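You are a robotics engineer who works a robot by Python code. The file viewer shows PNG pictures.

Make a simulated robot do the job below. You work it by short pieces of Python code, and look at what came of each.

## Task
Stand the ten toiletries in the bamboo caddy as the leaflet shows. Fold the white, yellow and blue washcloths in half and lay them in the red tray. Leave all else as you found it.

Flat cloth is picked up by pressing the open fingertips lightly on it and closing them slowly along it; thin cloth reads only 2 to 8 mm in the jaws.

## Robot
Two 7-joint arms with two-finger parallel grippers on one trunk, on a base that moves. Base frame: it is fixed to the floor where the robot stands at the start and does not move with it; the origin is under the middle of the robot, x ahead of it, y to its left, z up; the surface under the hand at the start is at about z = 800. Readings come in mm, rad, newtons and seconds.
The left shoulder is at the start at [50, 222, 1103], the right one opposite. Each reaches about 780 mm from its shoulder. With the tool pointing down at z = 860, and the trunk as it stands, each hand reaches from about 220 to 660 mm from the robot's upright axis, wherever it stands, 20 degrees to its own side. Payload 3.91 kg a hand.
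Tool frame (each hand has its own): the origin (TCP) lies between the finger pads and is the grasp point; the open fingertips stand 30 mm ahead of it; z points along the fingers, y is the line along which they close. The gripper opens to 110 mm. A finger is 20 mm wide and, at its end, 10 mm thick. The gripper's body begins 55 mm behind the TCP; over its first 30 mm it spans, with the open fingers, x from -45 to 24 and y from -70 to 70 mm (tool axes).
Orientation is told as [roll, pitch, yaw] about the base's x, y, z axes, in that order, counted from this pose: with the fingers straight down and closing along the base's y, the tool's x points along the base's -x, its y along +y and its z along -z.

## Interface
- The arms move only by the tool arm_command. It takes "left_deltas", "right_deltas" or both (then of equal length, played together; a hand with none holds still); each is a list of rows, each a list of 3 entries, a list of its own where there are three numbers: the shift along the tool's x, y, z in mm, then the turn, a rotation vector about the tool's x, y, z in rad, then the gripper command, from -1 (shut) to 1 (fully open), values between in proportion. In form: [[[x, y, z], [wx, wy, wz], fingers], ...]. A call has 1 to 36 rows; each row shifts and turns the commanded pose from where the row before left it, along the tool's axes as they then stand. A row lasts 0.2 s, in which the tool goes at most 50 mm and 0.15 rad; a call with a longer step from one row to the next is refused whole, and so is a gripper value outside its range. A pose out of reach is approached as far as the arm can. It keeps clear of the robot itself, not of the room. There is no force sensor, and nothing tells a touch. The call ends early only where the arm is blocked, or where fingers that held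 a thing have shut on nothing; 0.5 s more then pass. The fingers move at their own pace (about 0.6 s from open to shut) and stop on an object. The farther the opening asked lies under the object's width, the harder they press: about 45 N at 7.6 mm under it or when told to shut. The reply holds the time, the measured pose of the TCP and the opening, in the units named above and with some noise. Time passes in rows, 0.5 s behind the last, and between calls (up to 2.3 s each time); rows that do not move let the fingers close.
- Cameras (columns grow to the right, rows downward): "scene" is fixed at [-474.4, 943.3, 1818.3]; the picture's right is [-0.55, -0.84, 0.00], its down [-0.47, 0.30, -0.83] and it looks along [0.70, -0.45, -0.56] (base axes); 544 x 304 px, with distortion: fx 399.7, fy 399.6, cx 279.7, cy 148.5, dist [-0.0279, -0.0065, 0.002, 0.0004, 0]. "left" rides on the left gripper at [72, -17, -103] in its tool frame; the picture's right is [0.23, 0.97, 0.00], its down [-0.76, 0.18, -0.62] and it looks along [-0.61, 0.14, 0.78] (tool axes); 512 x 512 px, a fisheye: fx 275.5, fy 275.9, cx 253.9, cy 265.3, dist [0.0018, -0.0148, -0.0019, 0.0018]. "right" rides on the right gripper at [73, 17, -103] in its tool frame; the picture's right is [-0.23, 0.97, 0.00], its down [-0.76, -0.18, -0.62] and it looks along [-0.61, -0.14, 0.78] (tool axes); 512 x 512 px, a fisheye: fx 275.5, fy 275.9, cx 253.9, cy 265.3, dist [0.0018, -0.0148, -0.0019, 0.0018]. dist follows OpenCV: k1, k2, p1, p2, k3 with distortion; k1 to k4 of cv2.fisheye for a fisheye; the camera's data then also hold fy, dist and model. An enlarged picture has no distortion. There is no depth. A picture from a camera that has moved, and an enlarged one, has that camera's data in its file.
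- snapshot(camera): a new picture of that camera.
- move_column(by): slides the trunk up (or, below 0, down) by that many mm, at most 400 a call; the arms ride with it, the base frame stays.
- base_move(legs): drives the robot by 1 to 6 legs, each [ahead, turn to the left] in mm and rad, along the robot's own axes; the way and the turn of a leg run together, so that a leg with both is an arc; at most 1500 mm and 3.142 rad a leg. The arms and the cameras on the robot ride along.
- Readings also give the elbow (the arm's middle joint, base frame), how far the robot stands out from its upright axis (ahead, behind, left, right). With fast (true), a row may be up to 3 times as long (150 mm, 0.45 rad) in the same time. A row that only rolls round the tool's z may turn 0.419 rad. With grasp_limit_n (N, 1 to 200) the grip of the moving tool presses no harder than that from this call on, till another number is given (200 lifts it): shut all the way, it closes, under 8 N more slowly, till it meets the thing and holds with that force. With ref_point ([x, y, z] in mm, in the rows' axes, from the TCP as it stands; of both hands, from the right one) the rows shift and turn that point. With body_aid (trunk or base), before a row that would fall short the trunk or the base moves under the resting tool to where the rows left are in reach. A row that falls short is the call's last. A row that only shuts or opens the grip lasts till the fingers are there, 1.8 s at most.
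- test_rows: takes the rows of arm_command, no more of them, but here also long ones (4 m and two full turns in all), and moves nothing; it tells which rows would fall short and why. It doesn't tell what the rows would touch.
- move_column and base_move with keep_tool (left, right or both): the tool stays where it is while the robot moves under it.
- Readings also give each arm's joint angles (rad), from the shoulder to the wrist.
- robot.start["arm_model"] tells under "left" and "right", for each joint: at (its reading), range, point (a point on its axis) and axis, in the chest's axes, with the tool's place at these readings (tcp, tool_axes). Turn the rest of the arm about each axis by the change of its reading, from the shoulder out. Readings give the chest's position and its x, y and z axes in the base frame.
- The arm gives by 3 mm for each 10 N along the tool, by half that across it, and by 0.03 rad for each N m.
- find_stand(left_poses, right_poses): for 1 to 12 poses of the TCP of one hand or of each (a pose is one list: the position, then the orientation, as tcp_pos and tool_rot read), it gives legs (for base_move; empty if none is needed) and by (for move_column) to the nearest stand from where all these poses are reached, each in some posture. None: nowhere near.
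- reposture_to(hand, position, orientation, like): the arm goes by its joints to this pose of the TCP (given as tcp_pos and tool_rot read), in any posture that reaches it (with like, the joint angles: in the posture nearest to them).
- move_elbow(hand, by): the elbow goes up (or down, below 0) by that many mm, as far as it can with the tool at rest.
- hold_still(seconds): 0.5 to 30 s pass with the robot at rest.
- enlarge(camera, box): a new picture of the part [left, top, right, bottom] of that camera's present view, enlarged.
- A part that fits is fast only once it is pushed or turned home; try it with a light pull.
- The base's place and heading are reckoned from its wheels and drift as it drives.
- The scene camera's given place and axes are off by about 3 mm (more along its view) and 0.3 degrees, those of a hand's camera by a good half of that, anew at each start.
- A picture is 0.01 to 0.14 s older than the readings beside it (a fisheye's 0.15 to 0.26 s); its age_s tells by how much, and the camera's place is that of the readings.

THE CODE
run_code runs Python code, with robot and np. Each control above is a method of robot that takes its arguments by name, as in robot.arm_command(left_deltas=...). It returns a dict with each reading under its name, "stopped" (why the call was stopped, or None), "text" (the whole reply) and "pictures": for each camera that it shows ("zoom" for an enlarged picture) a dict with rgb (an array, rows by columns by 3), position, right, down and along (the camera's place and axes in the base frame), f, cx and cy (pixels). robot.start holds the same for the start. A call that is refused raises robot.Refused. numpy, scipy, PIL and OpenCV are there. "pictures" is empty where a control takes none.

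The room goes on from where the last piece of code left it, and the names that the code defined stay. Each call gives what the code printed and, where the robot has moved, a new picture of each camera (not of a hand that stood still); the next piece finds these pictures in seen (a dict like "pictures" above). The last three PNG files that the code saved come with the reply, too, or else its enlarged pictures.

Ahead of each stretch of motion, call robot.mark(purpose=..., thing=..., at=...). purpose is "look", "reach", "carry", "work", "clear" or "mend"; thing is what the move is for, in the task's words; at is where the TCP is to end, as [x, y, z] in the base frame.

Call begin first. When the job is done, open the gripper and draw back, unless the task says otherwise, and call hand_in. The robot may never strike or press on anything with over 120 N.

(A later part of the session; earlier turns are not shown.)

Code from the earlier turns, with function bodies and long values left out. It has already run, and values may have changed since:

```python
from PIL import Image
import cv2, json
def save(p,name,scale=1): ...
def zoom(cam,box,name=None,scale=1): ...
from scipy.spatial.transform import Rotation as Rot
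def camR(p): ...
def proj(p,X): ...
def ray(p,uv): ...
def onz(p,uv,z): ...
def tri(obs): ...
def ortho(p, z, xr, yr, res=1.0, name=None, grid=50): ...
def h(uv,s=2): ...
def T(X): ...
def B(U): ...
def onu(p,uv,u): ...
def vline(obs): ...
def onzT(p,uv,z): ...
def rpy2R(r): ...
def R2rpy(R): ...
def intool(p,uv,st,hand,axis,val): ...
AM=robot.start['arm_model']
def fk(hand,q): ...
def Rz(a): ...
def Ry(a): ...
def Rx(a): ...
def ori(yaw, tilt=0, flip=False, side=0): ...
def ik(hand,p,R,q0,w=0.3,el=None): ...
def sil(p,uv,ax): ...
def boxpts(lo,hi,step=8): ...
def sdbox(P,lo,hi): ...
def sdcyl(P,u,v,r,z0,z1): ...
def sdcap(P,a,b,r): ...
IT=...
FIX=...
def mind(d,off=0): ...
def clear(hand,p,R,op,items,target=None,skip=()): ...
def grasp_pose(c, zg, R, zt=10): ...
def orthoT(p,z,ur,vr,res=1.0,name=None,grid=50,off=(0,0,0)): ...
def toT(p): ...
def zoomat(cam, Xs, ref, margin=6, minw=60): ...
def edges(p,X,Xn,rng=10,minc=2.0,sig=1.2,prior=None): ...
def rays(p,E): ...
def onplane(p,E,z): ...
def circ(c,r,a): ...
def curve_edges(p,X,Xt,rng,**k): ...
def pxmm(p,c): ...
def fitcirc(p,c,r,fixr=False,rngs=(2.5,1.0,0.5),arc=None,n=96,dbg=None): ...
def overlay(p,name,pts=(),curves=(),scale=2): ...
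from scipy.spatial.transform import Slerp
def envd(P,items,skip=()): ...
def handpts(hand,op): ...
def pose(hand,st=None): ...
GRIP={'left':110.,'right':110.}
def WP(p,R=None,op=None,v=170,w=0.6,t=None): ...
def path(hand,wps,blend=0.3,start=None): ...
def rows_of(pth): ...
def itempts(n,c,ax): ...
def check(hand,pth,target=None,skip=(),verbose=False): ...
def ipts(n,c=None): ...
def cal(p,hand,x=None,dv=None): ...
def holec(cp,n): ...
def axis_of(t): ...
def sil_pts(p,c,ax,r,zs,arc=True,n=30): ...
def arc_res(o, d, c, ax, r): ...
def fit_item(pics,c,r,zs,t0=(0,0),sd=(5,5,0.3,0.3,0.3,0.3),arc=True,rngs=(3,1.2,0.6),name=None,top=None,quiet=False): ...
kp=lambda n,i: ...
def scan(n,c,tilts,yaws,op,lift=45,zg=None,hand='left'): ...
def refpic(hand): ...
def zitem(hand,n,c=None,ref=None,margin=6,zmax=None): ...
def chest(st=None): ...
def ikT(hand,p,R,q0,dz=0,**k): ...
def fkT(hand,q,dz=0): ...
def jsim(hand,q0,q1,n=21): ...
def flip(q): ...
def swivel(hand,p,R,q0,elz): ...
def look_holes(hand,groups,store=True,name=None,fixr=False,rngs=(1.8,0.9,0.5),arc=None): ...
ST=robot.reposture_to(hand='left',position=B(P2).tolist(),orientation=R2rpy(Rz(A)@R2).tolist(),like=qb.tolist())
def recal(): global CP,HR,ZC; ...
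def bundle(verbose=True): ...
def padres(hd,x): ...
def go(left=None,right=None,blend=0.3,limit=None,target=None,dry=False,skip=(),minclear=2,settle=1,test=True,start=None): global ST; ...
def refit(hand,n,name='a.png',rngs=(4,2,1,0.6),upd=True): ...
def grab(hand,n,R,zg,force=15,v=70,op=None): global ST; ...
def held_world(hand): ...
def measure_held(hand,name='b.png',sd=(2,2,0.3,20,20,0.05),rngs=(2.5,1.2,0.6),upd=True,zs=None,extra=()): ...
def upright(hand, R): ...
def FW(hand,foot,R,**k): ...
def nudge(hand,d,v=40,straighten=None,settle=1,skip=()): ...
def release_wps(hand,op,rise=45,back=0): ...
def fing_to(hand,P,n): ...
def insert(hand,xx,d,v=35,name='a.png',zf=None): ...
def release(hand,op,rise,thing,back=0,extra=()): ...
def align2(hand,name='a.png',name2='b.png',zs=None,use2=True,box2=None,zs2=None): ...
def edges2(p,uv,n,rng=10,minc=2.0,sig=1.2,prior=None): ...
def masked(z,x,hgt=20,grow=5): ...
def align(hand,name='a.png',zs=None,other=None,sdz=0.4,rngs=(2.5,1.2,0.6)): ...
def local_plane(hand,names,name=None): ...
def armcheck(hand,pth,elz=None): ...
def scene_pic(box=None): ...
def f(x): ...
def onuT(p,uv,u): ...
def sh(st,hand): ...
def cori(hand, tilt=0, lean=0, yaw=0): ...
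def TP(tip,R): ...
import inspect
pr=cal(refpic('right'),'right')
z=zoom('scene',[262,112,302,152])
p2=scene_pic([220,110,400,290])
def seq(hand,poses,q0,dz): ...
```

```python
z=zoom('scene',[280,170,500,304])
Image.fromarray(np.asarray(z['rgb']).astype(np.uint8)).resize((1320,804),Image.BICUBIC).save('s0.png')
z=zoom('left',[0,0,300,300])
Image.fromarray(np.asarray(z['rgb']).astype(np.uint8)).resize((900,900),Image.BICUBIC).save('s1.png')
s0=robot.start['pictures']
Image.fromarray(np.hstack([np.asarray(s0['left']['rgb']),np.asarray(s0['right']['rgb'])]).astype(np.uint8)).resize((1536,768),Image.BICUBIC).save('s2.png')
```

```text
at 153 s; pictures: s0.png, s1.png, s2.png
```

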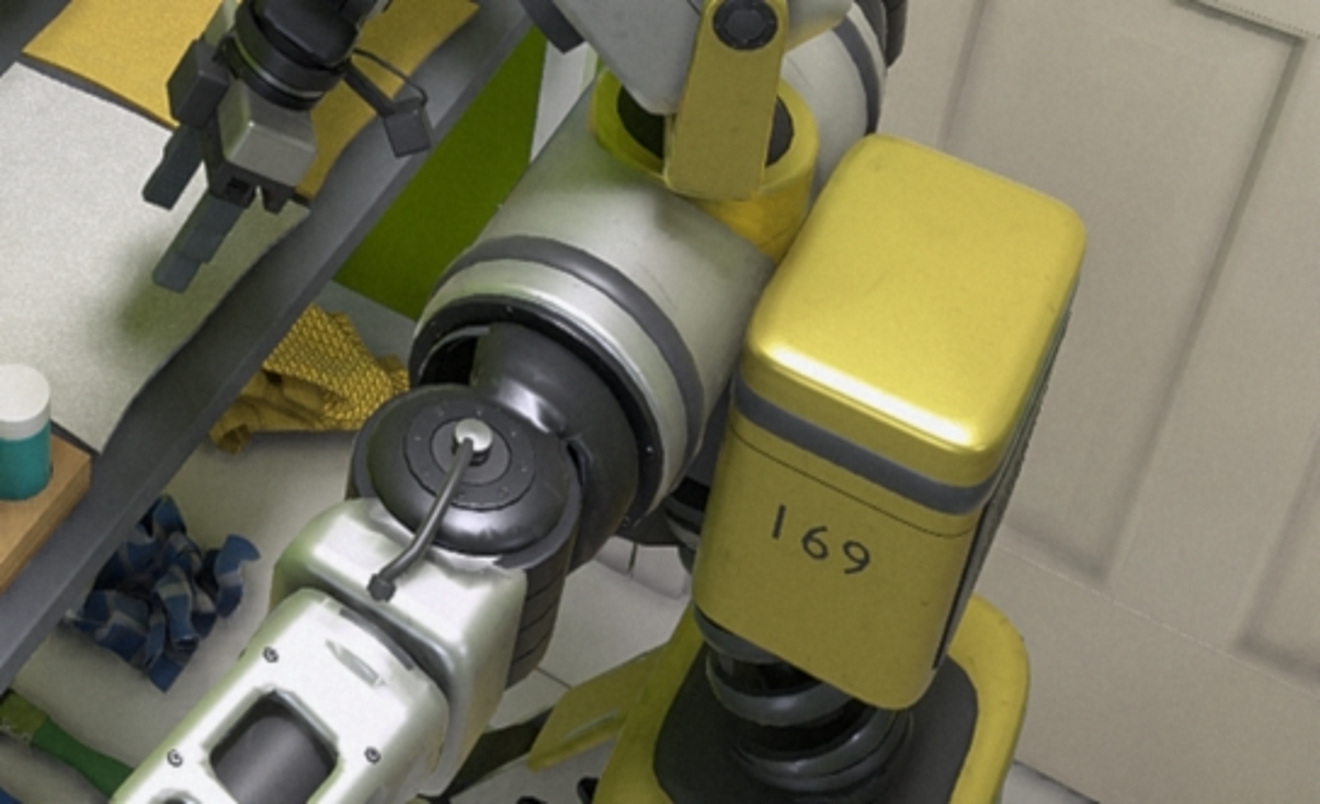

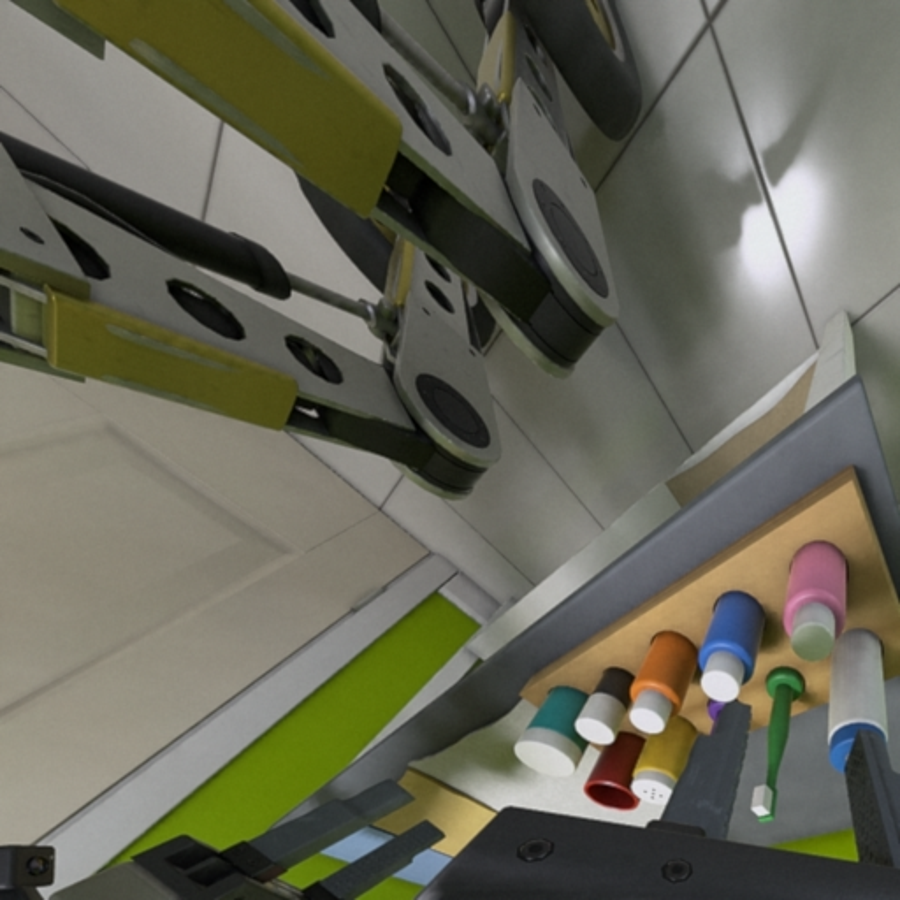

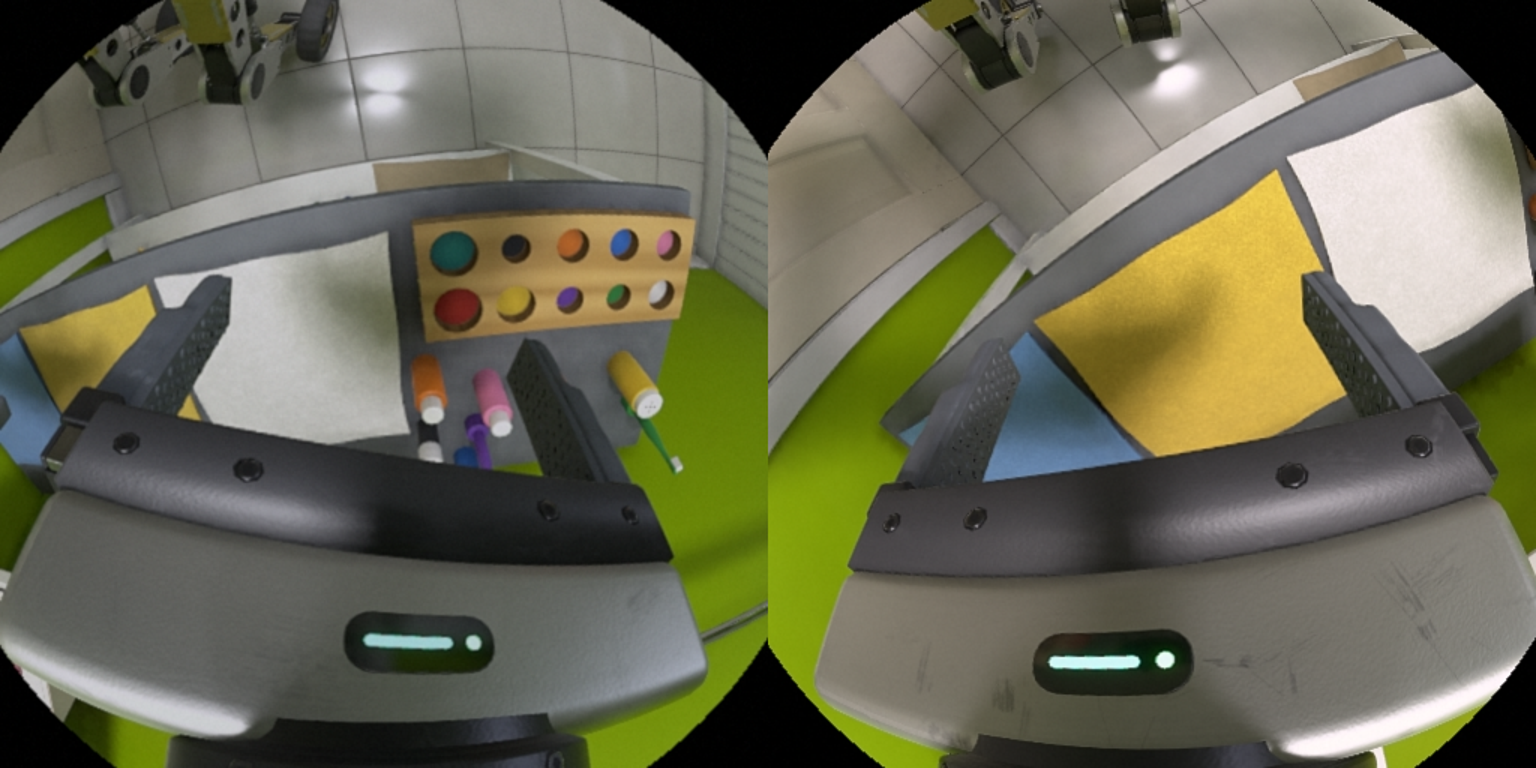

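```python
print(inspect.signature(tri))
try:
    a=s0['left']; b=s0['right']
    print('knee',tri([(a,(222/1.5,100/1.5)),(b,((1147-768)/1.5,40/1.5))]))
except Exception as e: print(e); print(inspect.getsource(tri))
```

```text
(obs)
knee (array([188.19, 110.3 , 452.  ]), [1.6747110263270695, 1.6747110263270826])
at 153 s; pictures: none, as the robot has not moved
```

```python
robot.mark(purpose='reach',thing='white washcloth',at=B(np.array([557,140,832.])).tolist())
ST=robot.move_column(by=62)
print(ST['stopped'],pose('left')[0],pose('right')[0],T(ST['chest position']))
if pose('left')[0][2]>1035:
    ST=robot.base_move(legs=[[0,-0.245]])
    print(ST['text'])
    print(pose('left')[0],pose('right')[0],T(ST['chest position']))
```

```text
None [ 448.99  565.16 1046.9 ] [ 420.46  200.04 1002.  ] [  86.75  232.83 1163.1 ]
t: 156.0
left_tcp_pos: [306.4, 627.9, 1047.6]
left_tool_rot: [0.002, -0.312, -0.592]
left_opening: 40.6
left_joint angles: [1.585, 1.553, -1.342, 2.155, 1.738, -1.463, -0.106]
left_elbow: [-1.0, 773.0, 1168.0]
right_tcp_pos: [328.7, 262.6, 1002.3]
right_tool_rot: [0.0, -0.47, 0.801]
right_opening: 56.8
right_joint angles: [1.44, 0.571, -1.414, 2.374, 1.134, -1.499, 1.11]
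right_elbow: [349.0, -74.0, 1132.0]
trunk travel left (down, up): [-405.0, 77.0]
robot x, y, heading: [-6.7, 247.6, 0.132]
stands out: [400.0, 290.0, 580.0, 430.0]
chest position: [-5.9, 248.5, 1163.1]
chest axes: [[0.9911, 0.133, 0.0001], [-0.133, 0.9911, -0.0002], [-0.0001, 0.0002, 1.0]]
[ 517.26  469.66 1047.6 ] [ 402.61  122.1  1002.3 ] [  86.6  233.  1163.1]
at 156 s; pictures: scene, right, left
```

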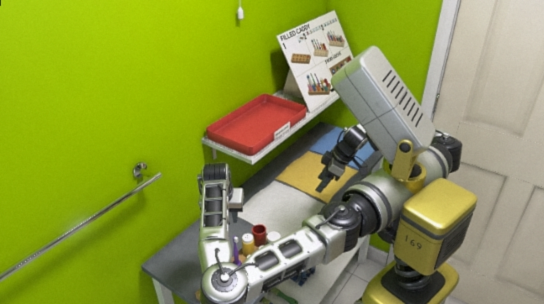

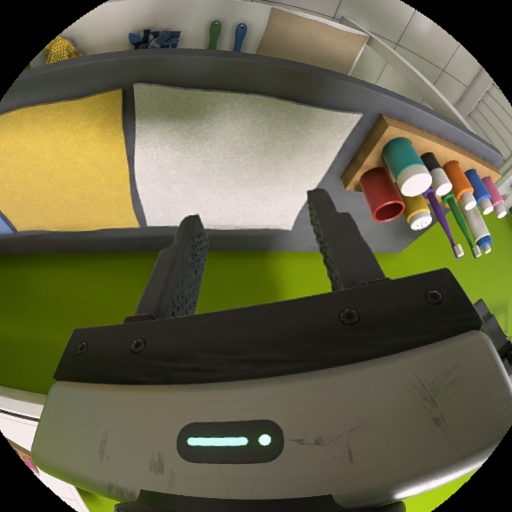

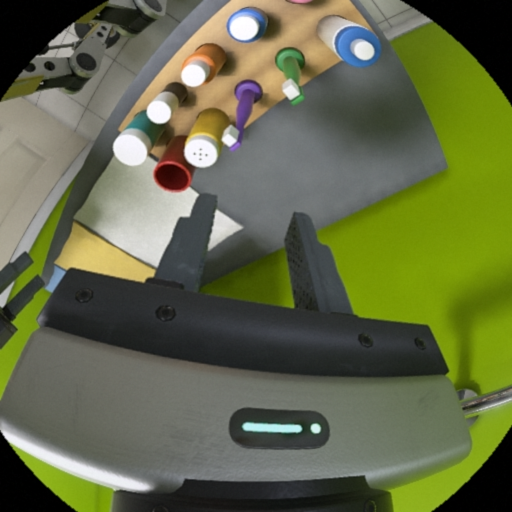

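```python
pr0=pr
pr=cal(refpic('right'),'right'); pl=cal(refpic('left'),'left')
a=ortho(pr,805,(380,780),(-270,330),0.5,'s0.png')
b=ortho(pl,805,(380,780),(-100,500),0.5,'s1.png')
```

```text
at 156 s; pictures: s0.png, s1.png
```

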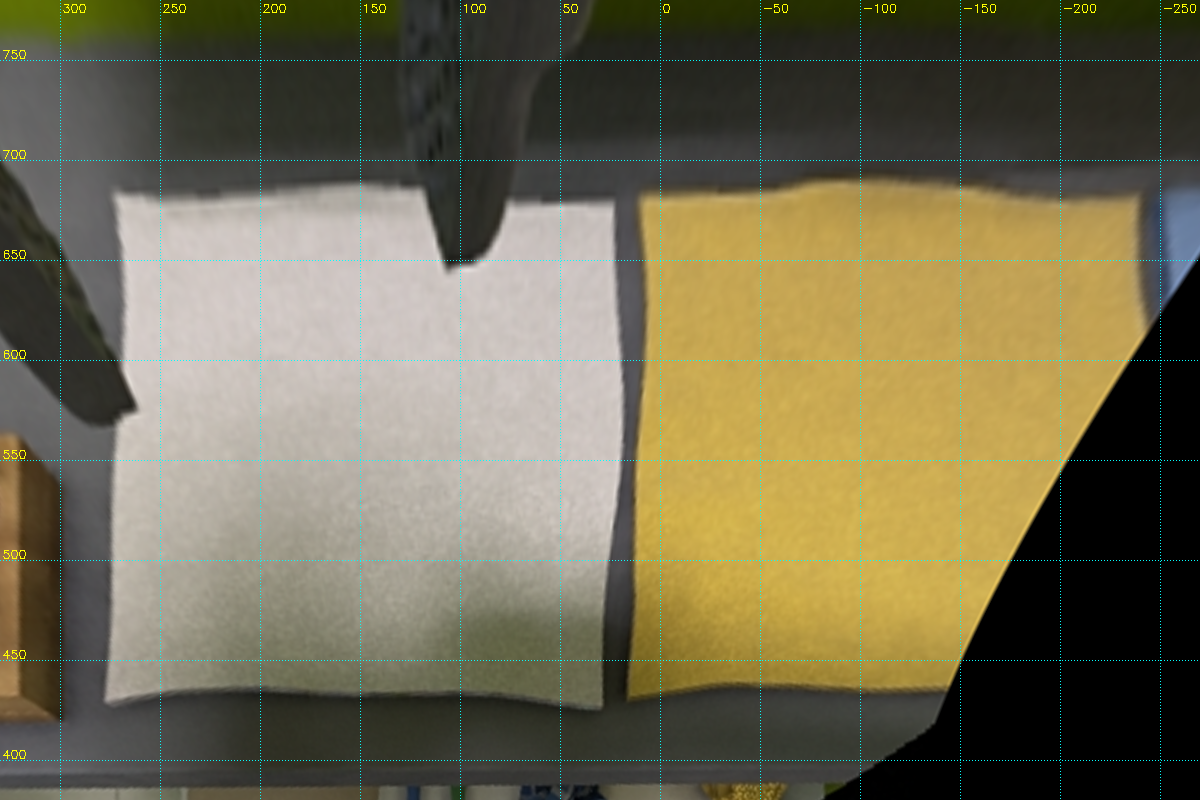

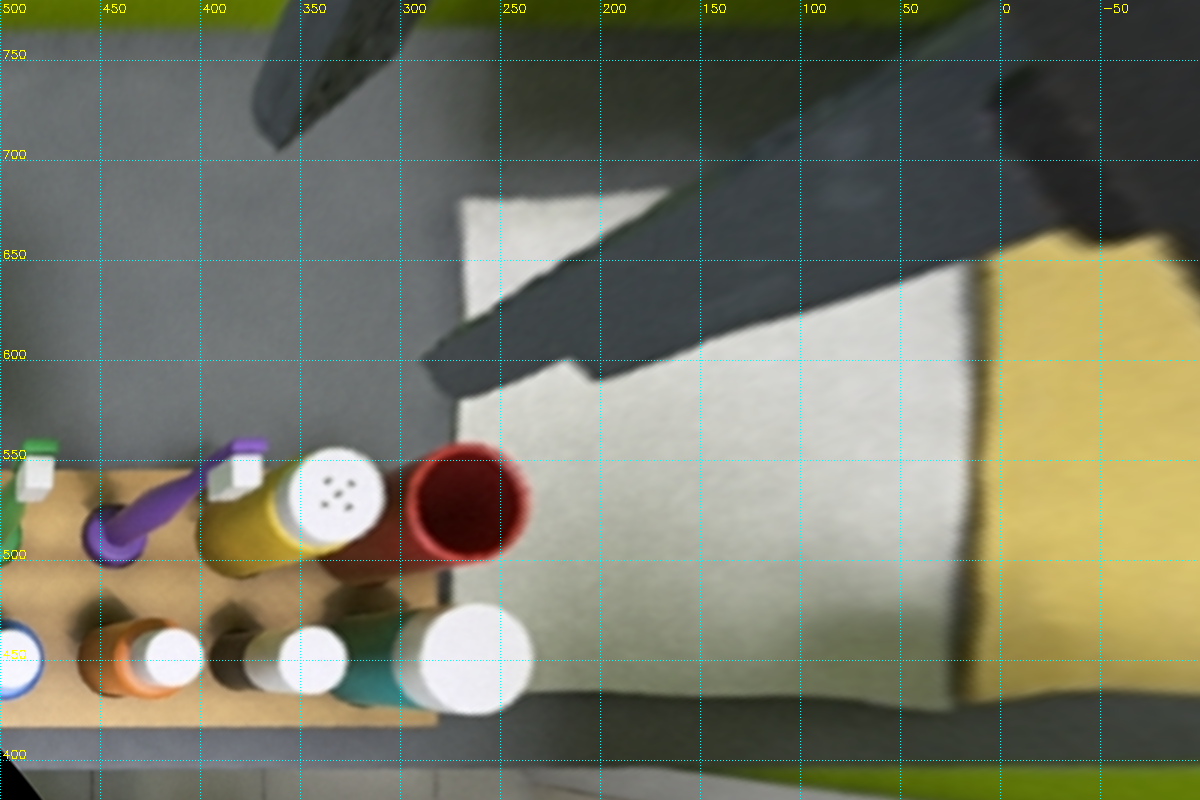

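```python
FIX['shelf']=([565,-523,1087],[790,286,1104]); FIX['tray']=([576,-60,1100],[779,280,1143]); FIX['leaf']=([578,-483,1100],[790,-78,1420])
FIX['caddy']=([419,300,801],[540,604,828.5]); FIX['brk']=([750,235,1010],[790,280,1087])
for k in IT: IT[k]=np.array(IT[k],float)+np.array([0,5,0]) if len(IT[k])==3 else IT[k]
print(IT)
def TW(hand,tip,tilt=0,lean=0,yaw=0,**k):
    R=cori(hand,tilt,lean,yaw); return WP(TP(tip,R),R,**k)
L=[WP((478,330,1020),ori(-80,6),op=52,v=200),TW('left',(485,235,905),v=200),TW('left',(505,222,848),v=170),TW('left',(530,222,820),v=130),TW('left',(558,222,812),v=90),TW('left',(558,222,802.5),v=30)]
Rr=[WP((450,60,975),ori(65,12),op=52,v=120),TW('right',(485,64,900),v=120),TW('right',(505,66,848),v=170,t=0.7),TW('right',(530,66,820),v=130),TW('right',(555.5,66,812),v=90),TW('right',(555.5,66,802.5),v=30)]
P=go(left=L,right=Rr,dry=True,skip=('table',))
def handgap(P):
    from scipy.spatial import cKDTree
    out=[]
    for (p,R,o),(p2,R2,o2) in zip(P['left'],P['right']):
        a=np.vstack(handpts('left',o))@R.T+p; b=np.vstack(handpts('right',o2))@R2.T+p2
        out.append(int(cKDTree(a).query(b)[0].min()))
    return out
print(handgap(P))
for hd in P: print(armcheck(hd,P[hd]))
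```

```text
{'red': array([511.34, 335.5 , 813.4 ]), 'yellow': array([511.57, 393.5 , 813.4 ]), 'purple': array([511.8, 451.5, 813.4]), 'green': array([512.03, 509.5 , 813.4 ]), 'white': array([512.26, 567.5 , 813.4 ]), 'black': array([453.57, 393.73, 813.4 ]), 'orange': array([453.8 , 451.73, 813.4 ]), 'blue': array([454.03, 509.73, 813.4 ]), 'pink': array([454.26, 567.73, 813.4 ]), 'teal': array([453.34, 335.73, 813.4 ])}
left rows 21 clear [(7.0, 'wrist-shelf', 13), (8.0, 'wrist-shelf', 12), (9.9, 'wrist-shelf', 11)]
right rows 21 clear [(7.6, 'wrist-shelf', 17), (8.5, 'wrist-shelf', 16), (10.1, 'wrist-shelf', 18)]
every row is in reach
[284, 275, 254, 227, 197, 170, 147, 125, 99, 81, 74, 70, 69, 67, 66, 66, 66, 66, 66, 66, 66, 66]
200rail 181tray 118tray 66tray 40shel 17shel 9shel 5shel 9shel 9shel 9shel 9shel elbow [ 473.81  489.48 1091.18] q [ 1.31  0.48 -1.67  1.54  1.34 -1.35 -0.24]
204shel 184shel 150shel 116shel 83shel 52shel 29shel 18shel 10shel 12shel 19shel 19shel elbow [ 340.92 -117.18 1083.32] q [ 1.3   0.25 -1.63  1.25  1.36 -1.37 -0.79]
at 156 s; pictures: scene
```

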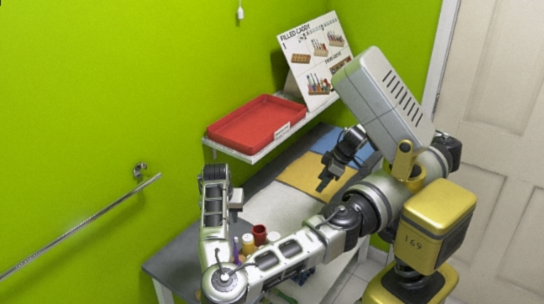

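```python
L=[WP((472,330,1020),ori(-80,6),op=52,v=200),TW('left',(478,235,905),v=200),TW('left',(500,222,840),v=150)]
Rr=[WP((450,60,975),ori(65,12),op=52,v=120),TW('right',(480,64,900),v=120),TW('right',(500,66,840),v=150,t=0.6)]
P=go(left=L,right=Rr,dry=True,skip=('table',))
print(handgap(P))
for hd in P: print(armcheck(hd,P[hd])); print(armcheck(hd,P[hd],1180))
```

```text
left rows 16 clear [(22.4, 'wrist-shelf', 10), (22.4, 'wrist-shelf', 11), (22.4, 'wrist-shelf', 12)]
right rows 16 clear [(22.2, 'wrist-shelf', 14), (22.4, 'wrist-shelf', 15), (22.4, 'wrist-shelf', 16)]
every row is in reach
[284, 274, 250, 220, 188, 159, 136, 113, 90, 79, 74, 69, 67, 66, 66, 65, 65]
200rail 178tray 115tray 65tray 41shel 25shel 24shel 24shel 24shel 24shel elbow [ 473.65  505.8  1105.99] q [ 1.36  0.54 -1.66  1.82  1.35 -1.43 -0.02]
200rail 178tray 115tray 65tray 41shel 24shel 22shel 22shel 22shel 22shel elbow [ 483.2   484.07 1179.96] q [ 1.67  0.47 -2.03  1.82  1.55 -1.14  0.01]
204shel 184shel 150shel 116shel 84shel 55shel 34shel 24shel 24shel 24shel elbow [ 322.42 -157.97 1099.97] q [ 1.35  0.41 -1.62  1.6   1.36 -1.45 -0.6 ]
204shel 184shel 150shel 116shel 84shel 55shel 34shel 24shel 24shel 24shel elbow [ 339.81 -141.88 1180.09] q [ 1.66  0.33 -2.03  1.6   1.65 -1.14 -0.58]
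at 156 s; pictures: scene
```

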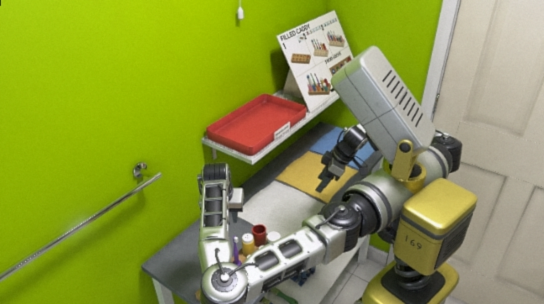

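```python
robot.mark(purpose='reach',thing='white washcloth',at=B(np.array([558,222,832.])).tolist())
P=go(left=L,right=Rr,skip=('table',),settle=1)
print(T(ST['chest position']))
```

```text
left rows 16 clear [(22.4, 'wrist-shelf', 10), (22.4, 'wrist-shelf', 11), (22.4, 'wrist-shelf', 12)]
right rows 16 clear [(22.2, 'wrist-shelf', 14), (22.4, 'wrist-shelf', 15), (22.4, 'wrist-shelf', 16)]
left t 159.4 at [499.66 221.52 869.6 ] err [-0.34 -0.48 -0.4 ] rot err [-0.   -3.   -2.81] open 52.6 q [1.346, 0.543, -1.648, 1.82, 1.332, -1.433, -0.024] elbow [ 473.07  505.7  1104.  ]
right t 159.4 at [499.83  65.98 869.8 ] err [-0.17 -0.02 -0.2 ] rot err [-0.    2.    0.59] open 53.8 q [1.346, 0.407, -1.618, 1.602, 1.361, -1.445, -0.604] elbow [ 322.51 -157.74 1100.  ]
[  86.62  232.77 1164.  ]
at 159 s; pictures: scene, right, left
```

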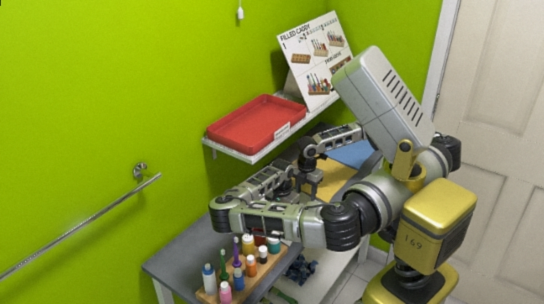

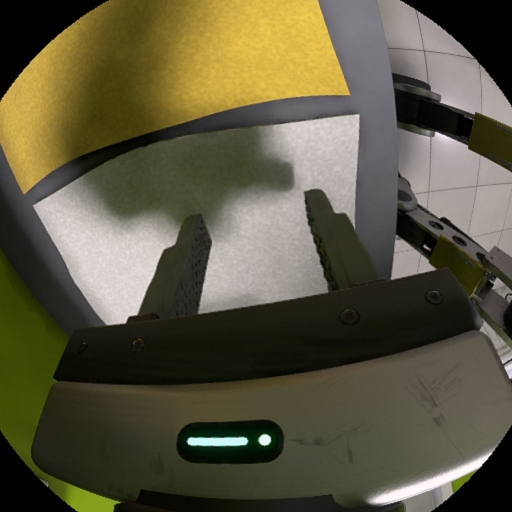

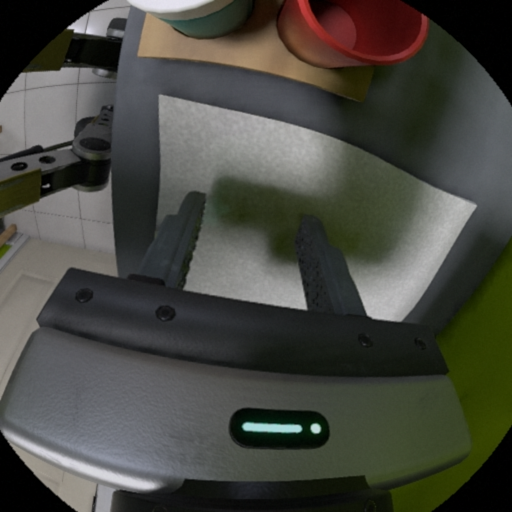

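```python
pz=scene_pic([190,130,370,260])
im=np.ascontiguousarray(np.asarray(pz['rgb']).astype(np.uint8)); s=1400/im.shape[1]
im=cv2.resize(im,None,fx=s,fy=s,interpolation=cv2.INTER_CUBIC)
for hd in ('left','right'):
    Pj=fkT(hd,ST[hd+'_joint angles'])[2]
    for X in (Pj[3],(Pj[3]+Pj[5])/2,Pj[3]*0.25+Pj[5]*0.75,Pj[5]):
        uv=proj(pz,X[None])[0]; d=(X-pz['position'])@pz['along']
        cv2.circle(im,tuple(np.round((uv+0.5)*s).astype(int).tolist()),int(46*pz['f']/d*s),(0,255,255),1)
for X in ([567,283,1103],[567,283,1089],[567,100,1089]):
    uv=proj(pz,np.array([X],float))[0]; cv2.circle(im,tuple(np.round((uv+0.5)*s).astype(int).tolist()),3,(255,0,255),-1)
Image.fromarray(im).save('s0.png')
pr=cal(refpic('right'),'right'); pl=cal(refpic('left'),'left')
a=ortho(pr,805,(380,720),(-50,300),0.5); b=ortho(pl,805,(380,720),(-50,300),0.5)
Image.fromarray(np.hstack([b,a])).save('s1.png')
```

```text
at 159 s; pictures: s0.png, s1.png
```

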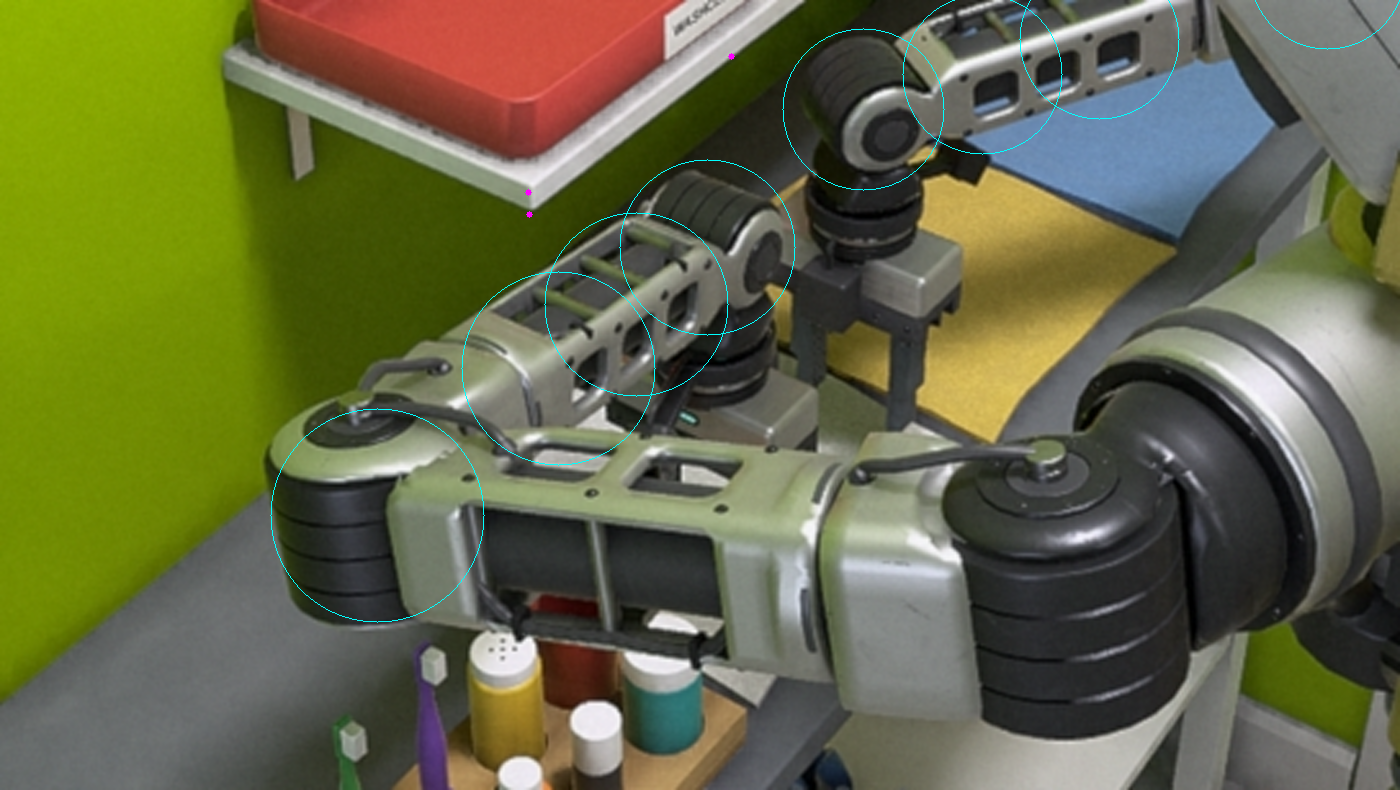

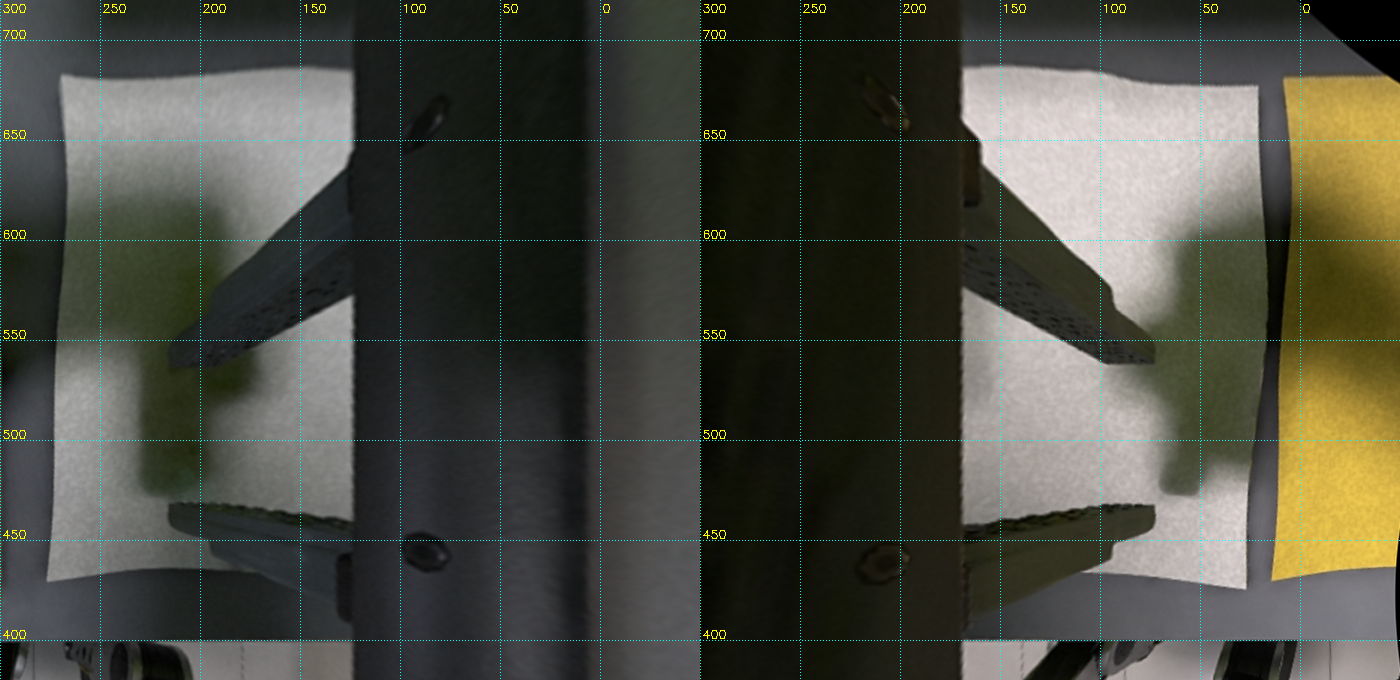

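```python
L=[TW('left',(530,222,816),v=110),TW('left',(558.3,222,811),v=80),TW('left',(558.3,222,802.5),v=25)]
Rr=[TW('right',(530,66,816),v=110),TW('right',(554.5,66,811),v=70),TW('right',(554.5,66,802.5),v=25)]
P=go(left=L,right=Rr,skip=('table',),settle=1)
CM={hd:P[hd][-1][:2] for hd in P}
```

```text
left rows 8 clear [(8.7, 'wrist-shelf', 4), (11.0, 'wrist-shelf', 3), (11.1, 'wrist-shelf', 5)]
right rows 8 clear [(9.5, 'wrist-shelf', 4), (11.5, 'wrist-shelf', 3), (11.7, 'wrist-shelf', 5)]
left t 161.5 at [558.6  221.91 834.2 ] err [ 0.3  -0.09  1.7 ] rot err [-2.   -2.    2.19] open 51.4 q [1.295, 0.487, -1.646, 1.536, 1.328, -1.36, -0.237] elbow [ 472.53  490.85 1088.  ]
right t 161.5 at [554.76  65.49 834.  ] err [ 0.26 -0.51  1.5 ] rot err [2.  2.  0.6] open 51.0 q [1.306, 0.255, -1.635, 1.25, 1.368, -1.367, -0.794] elbow [ 341.6  -117.98 1086.  ]
at 162 s; pictures: scene, right, left
```

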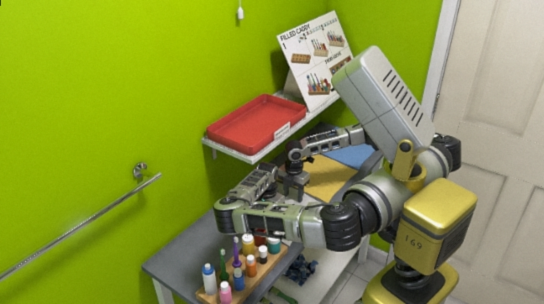

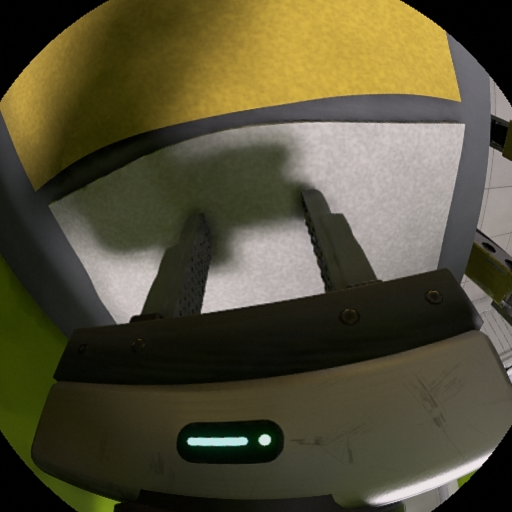

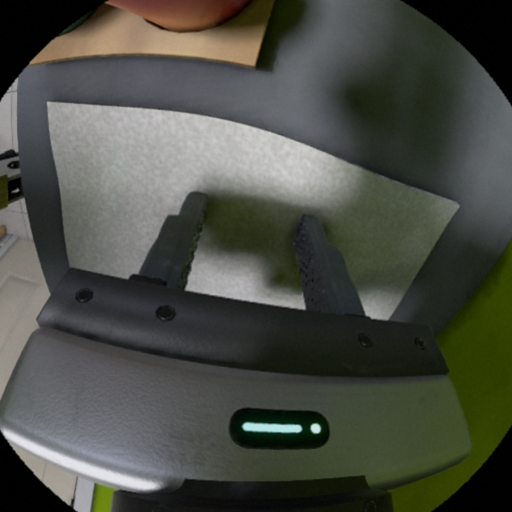

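```python
def pinch(hands=('left','right'),limit=30,o0=52,step=5.5,last=14):
    global ST
    ops=list(np.arange(o0-step,last-0.1,-step))+[0,0]
    rows=[[[0,0,0],[0,0,0],float(o/55-1)] for o in ops]
    ST=robot.arm_command(grasp_limit_n=limit,**{hd+'_deltas':rows for hd in hands})
    for hd in hands:
        GRIP[hd]=0; print(hd,ST['t'],ST['stopped'],pose(hd)[0],'open',ST[hd+'_opening'])
robot.mark(purpose='work',thing='white washcloth',at=B(np.array([558,222,834.])).tolist())
pinch()
```

```text
left 165.1 None [558.82 221.92 834.2 ] open 4.3
right 165.1 None [554.04  66.1  834.  ] open 4.3
at 165 s; pictures: scene, right, left
```

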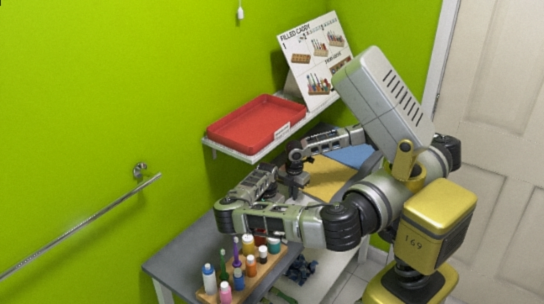

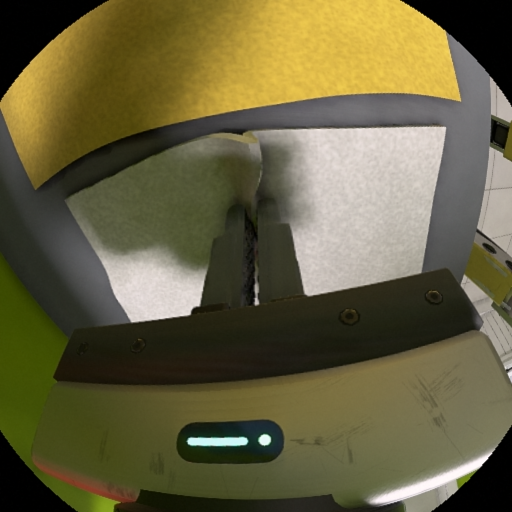

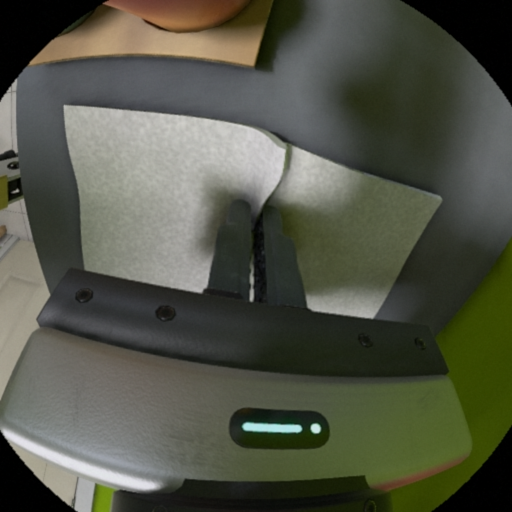

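```python
def both_ortho(z,ur,vr,res=0.5,name='s1.png'):
    global pr,pl
    pr=cal(refpic('right'),'right'); pl=cal(refpic('left'),'left')
    a=ortho(pr,z,ur,vr,res); b=ortho(pl,z,ur,vr,res)
    Image.fromarray(np.hstack([b,a])).save(name)
both_ortho(805,(380,720),(-50,300))
a=zoom('left',[180,100,340,260]); b=zoom('right',[170,100,330,260])
Image.fromarray(np.hstack([np.asarray(a['rgb']),np.asarray(b['rgb'])]).astype(np.uint8)).save('s0.png')
```

```text
at 165 s; pictures: s1.png, s0.png
```

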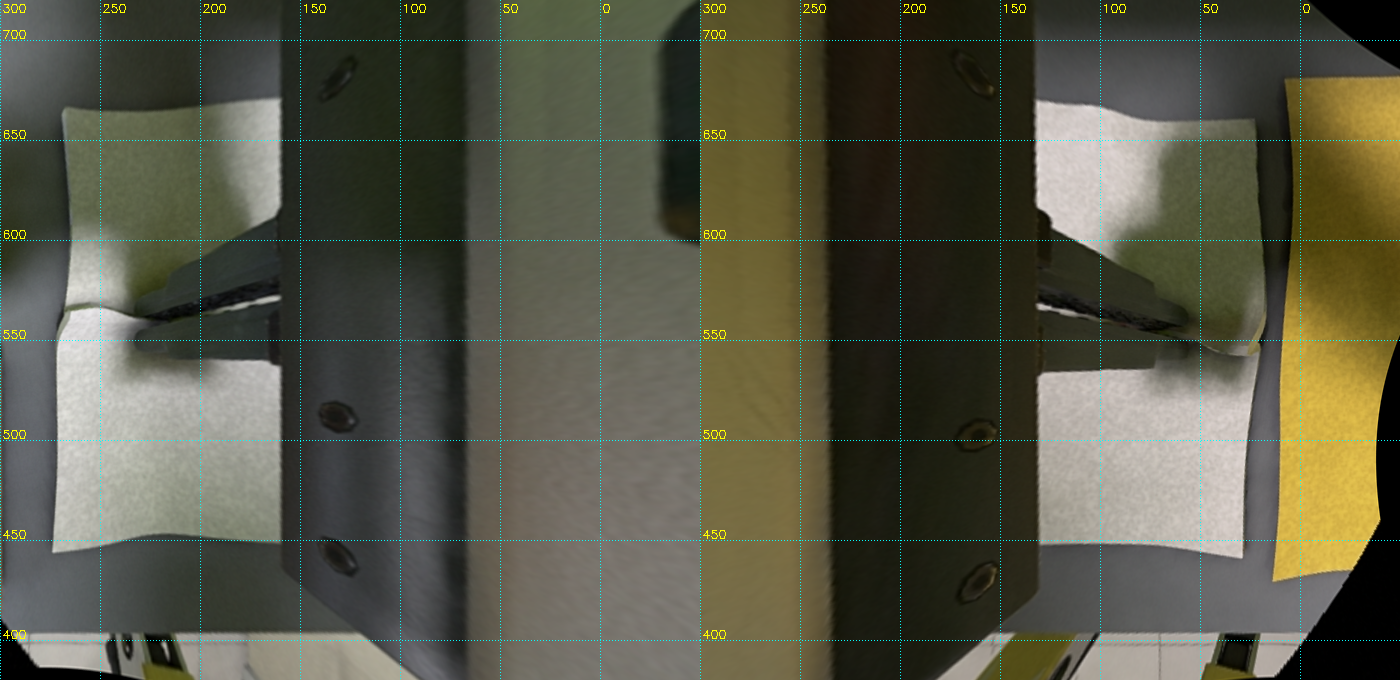

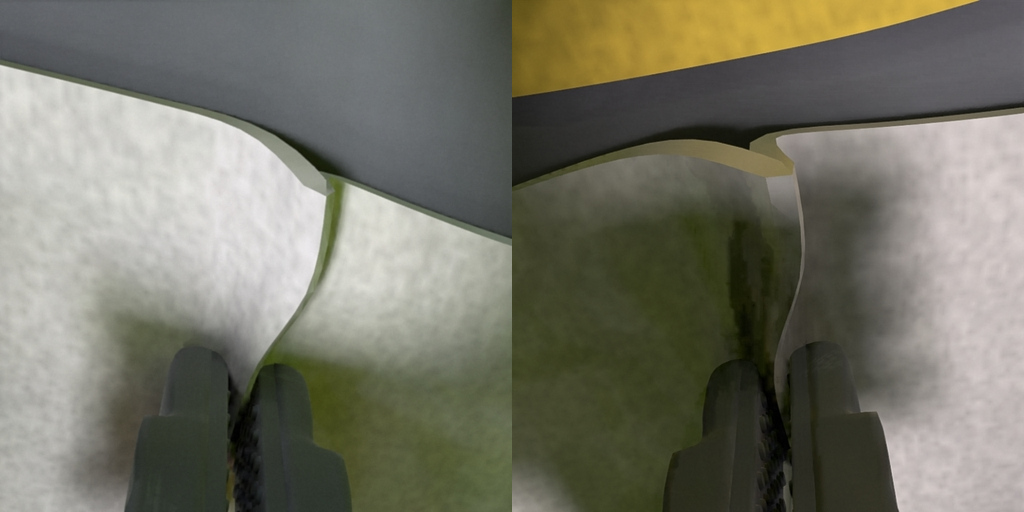

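```python
def two(pts,half=78,du=1.9,leanL=0,leanR=0):
    # pts: (u,vcentre,z,tilt,speed[,leanL]) of the fingertips
    L=[];Rr=[]
    for q in pts:
        u,v,z,tl,sp=q[:5]; ll=q[5] if len(q)>5 else leanL
        L.append(TW('left',(u+du,v+half,z),tl,ll,v=1e4,w=1e3)); Rr.append(TW('right',(u-du,v-half,z),tl,leanR,v=1e4,w=1e3))
    return L,Rr
def timed(pts,prev,**k):
    L,Rr=two(pts,**k)
    for q,a,b in zip(pts,L,Rr):
        t=max(np.linalg.norm(np.array(q[:3],float)-np.array(prev[:3],float))/q[4],abs(q[3]-prev[3])/28.)
        a['t']=b['t']=t; prev=q
    return dict(left=L,right=Rr)
K=timed([(555,144,812,6,40),(550,144,850,18,90),(535,144,925,24,130),(510,142,975,26,130)],(556.4,144,802.5,0))
P=go(**K,dry=True,skip=('table',),start=CM)
for hd in P: print(armcheck(hd,P[hd]))
```

```text
left rows 11 clear [(15.0, 'wrist-shelf', 2), (15.4, 'wrist-shelf', 1), (16.8, 'wrist-shelf', 0)]
right rows 11 clear [(16.3, 'wrist-shelf', 1), (17.0, 'wrist-shelf', 2), (17.3, 'wrist-shelf', 0)]
every row is in reach
10shel 15shel 35shel 55shel 81shel 100tray 100tray elbow [ 480.01  501.34 1167.62] q [ 1.58  0.53 -1.55  2.15  1.16 -1.71  0.26]
19shel 19shel 39shel 62shel 95shel 121tray 121tray elbow [ 296.76 -200.32 1158.14] q [ 1.54  0.58 -1.51  2.06  1.14 -1.47 -0.33]
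at 165 s; pictures: scene
```

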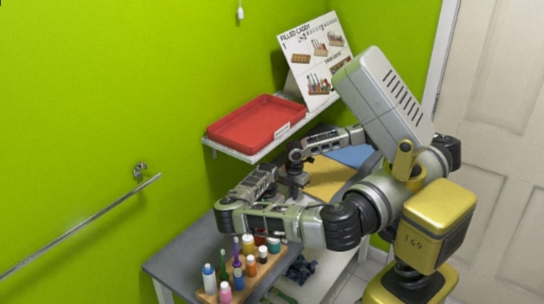

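```python
robot.mark(purpose='work',thing='white washcloth',at=B(np.array([497,220,1002.])).tolist())
P=go(**K,skip=('table',),start=CM,settle=1)
CM={hd:P[hd][-1][:2] for hd in P}
z=zoom('scene',[240,130,360,230]); Image.fromarray(np.asarray(z['rgb']).astype(np.uint8)).resize((1000,int(1000*z['rgb'].shape[0]/z['rgb'].shape[1]))).save('s0.png')
```

```text
left rows 11 clear [(15.0, 'wrist-shelf', 2), (15.4, 'wrist-shelf', 1), (16.8, 'wrist-shelf', 0)]
right rows 11 clear [(16.3, 'wrist-shelf', 1), (17.0, 'wrist-shelf', 2), (17.3, 'wrist-shelf', 0)]
left t 167.8 at [ 499.38  220.01 1002.1 ] err [0.63 0.01 0.14] rot err [1.99 6.79 2.19] open 4.3 q [1.6, 0.534, -1.562, 2.149, 1.176, -1.702, 0.262] elbow [ 480.13  501.81 1171.  ]
right t 167.8 at [ 494.69   63.62 1001.8 ] err [-0.26 -0.38 -0.16] rot err [-0.    1.79  0.59] open 4.2 q [1.562, 0.583, -1.525, 2.059, 1.157, -1.459, -0.326] elbow [ 296.55 -201.21 1161.  ]
at 169 s; pictures: scene, right, left, s0.png
```

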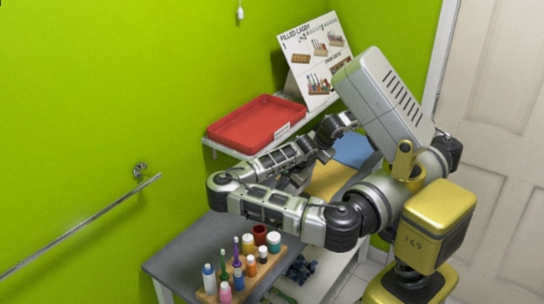

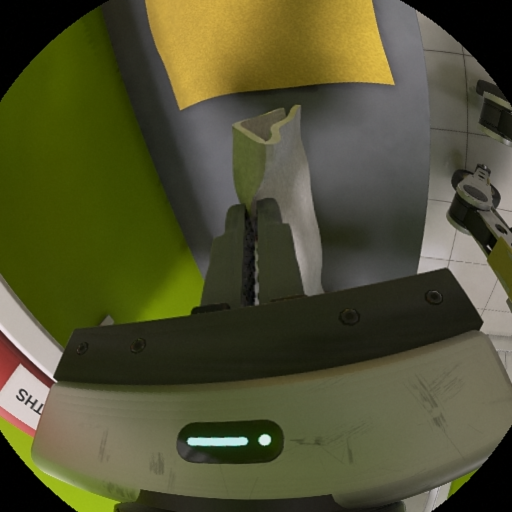

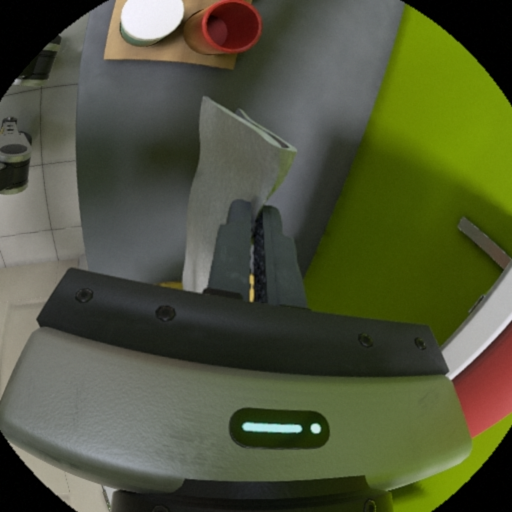

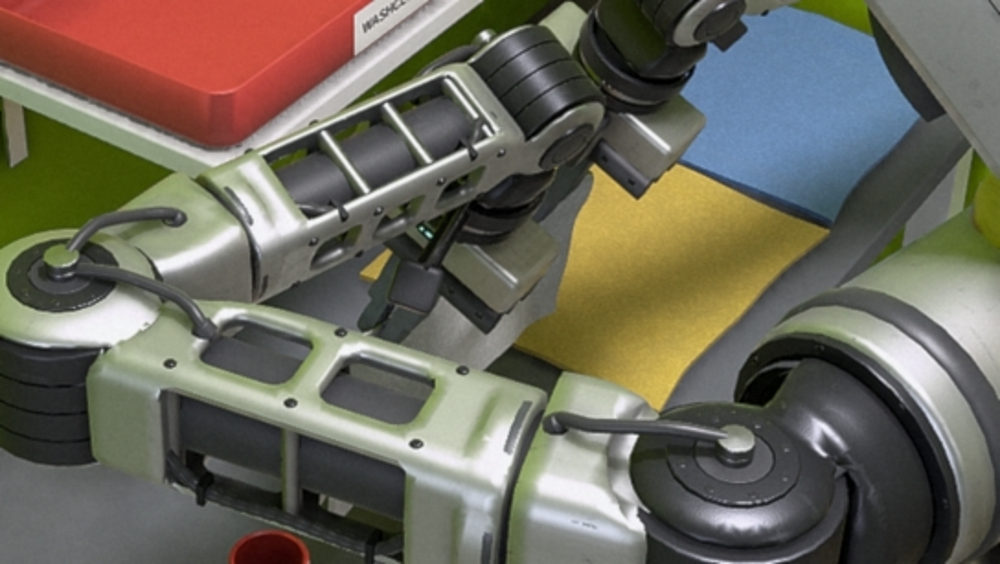

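```python
K=timed([(497,135,1080,28,170),(497,125,1220,32,190),(530,118,1280,36,170),(600,116,1292,40,160),(715,116,1270,44,130)],(510,142,975,26))
P=go(**K,dry=True,start=CM)
for hd in P: print(armcheck(hd,P[hd]))
```

```text
left rows 19 clear [(42.5, 'body-shelf', 0), (42.6, 'body-shelf', 1), (48.1, 'body-shelf', 2)]
right rows 19 clear [(14.0, 'body-leaf', 15), (14.0, 'body-leaf', 16), (14.0, 'body-leaf', 17)]
every row is in reach
100tray 113tray 143tray 179tray 219tray 236tray 233tray 219tray 192wall 166wall 166wall elbow [ 450.86  429.83 1306.12] q [ 2.08  0.26 -1.47  1.11  1.23 -1.63 -0.55]
121tray 138tray 176leaf 182leaf 185leaf 168leaf 133leaf 100leaf 75leaf 65leaf 65leaf elbow [ 337.62  -80.79 1288.18] q [ 1.99  0.13 -1.31  0.86  1.32 -1.4  -1.07]
at 171 s; pictures: scene
```

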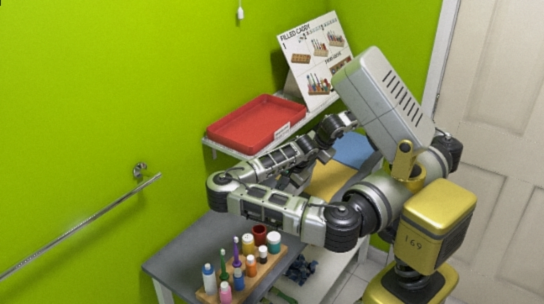

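```python
robot.mark(purpose='carry',thing='white washcloth',at=B(np.array([625,194,1143.])).tolist())
P=go(**K,start=CM,settle=2)
CM={hd:P[hd][-1][:2] for hd in P}
z=zoom('scene',[190,40,330,170]); Image.fromarray(np.asarray(z['rgb']).astype(np.uint8)).resize((1000,int(1000*z['rgb'].shape[0]/z['rgb'].shape[1]))).save('s0.png')
both_ortho(1142,(540,820),(-120,340),0.6)
```

```text
left rows 20 clear [(42.5, 'body-shelf', 0), (42.6, 'body-shelf', 1), (48.1, 'body-shelf', 2)]
right rows 20 clear [(14.0, 'body-leaf', 15), (14.0, 'body-leaf', 16), (14.0, 'body-leaf', 17)]
left t 174.7 at [ 697.93  194.42 1291.  ] err [ 1.87  0.42 -0.58] rot err [ 2.01  6.94 -2.81] open 4.3 q [2.192, 0.258, -1.689, 1.094, 1.421, -1.51, -0.531] elbow [ 435.16  432.54 1332.  ]
right t 174.7 at [ 691.81   37.41 1291.3 ] err [-0.45 -0.59 -0.28] rot err [ 0.   -2.06  0.59] open 4.2 q [1.979, 0.138, -1.297, 0.869, 1.3, -1.407, -1.068] elbow [ 338.6   -82.33 1286.  ]
at 177 s; pictures: scene, right, left, s0.png, s1.png
```

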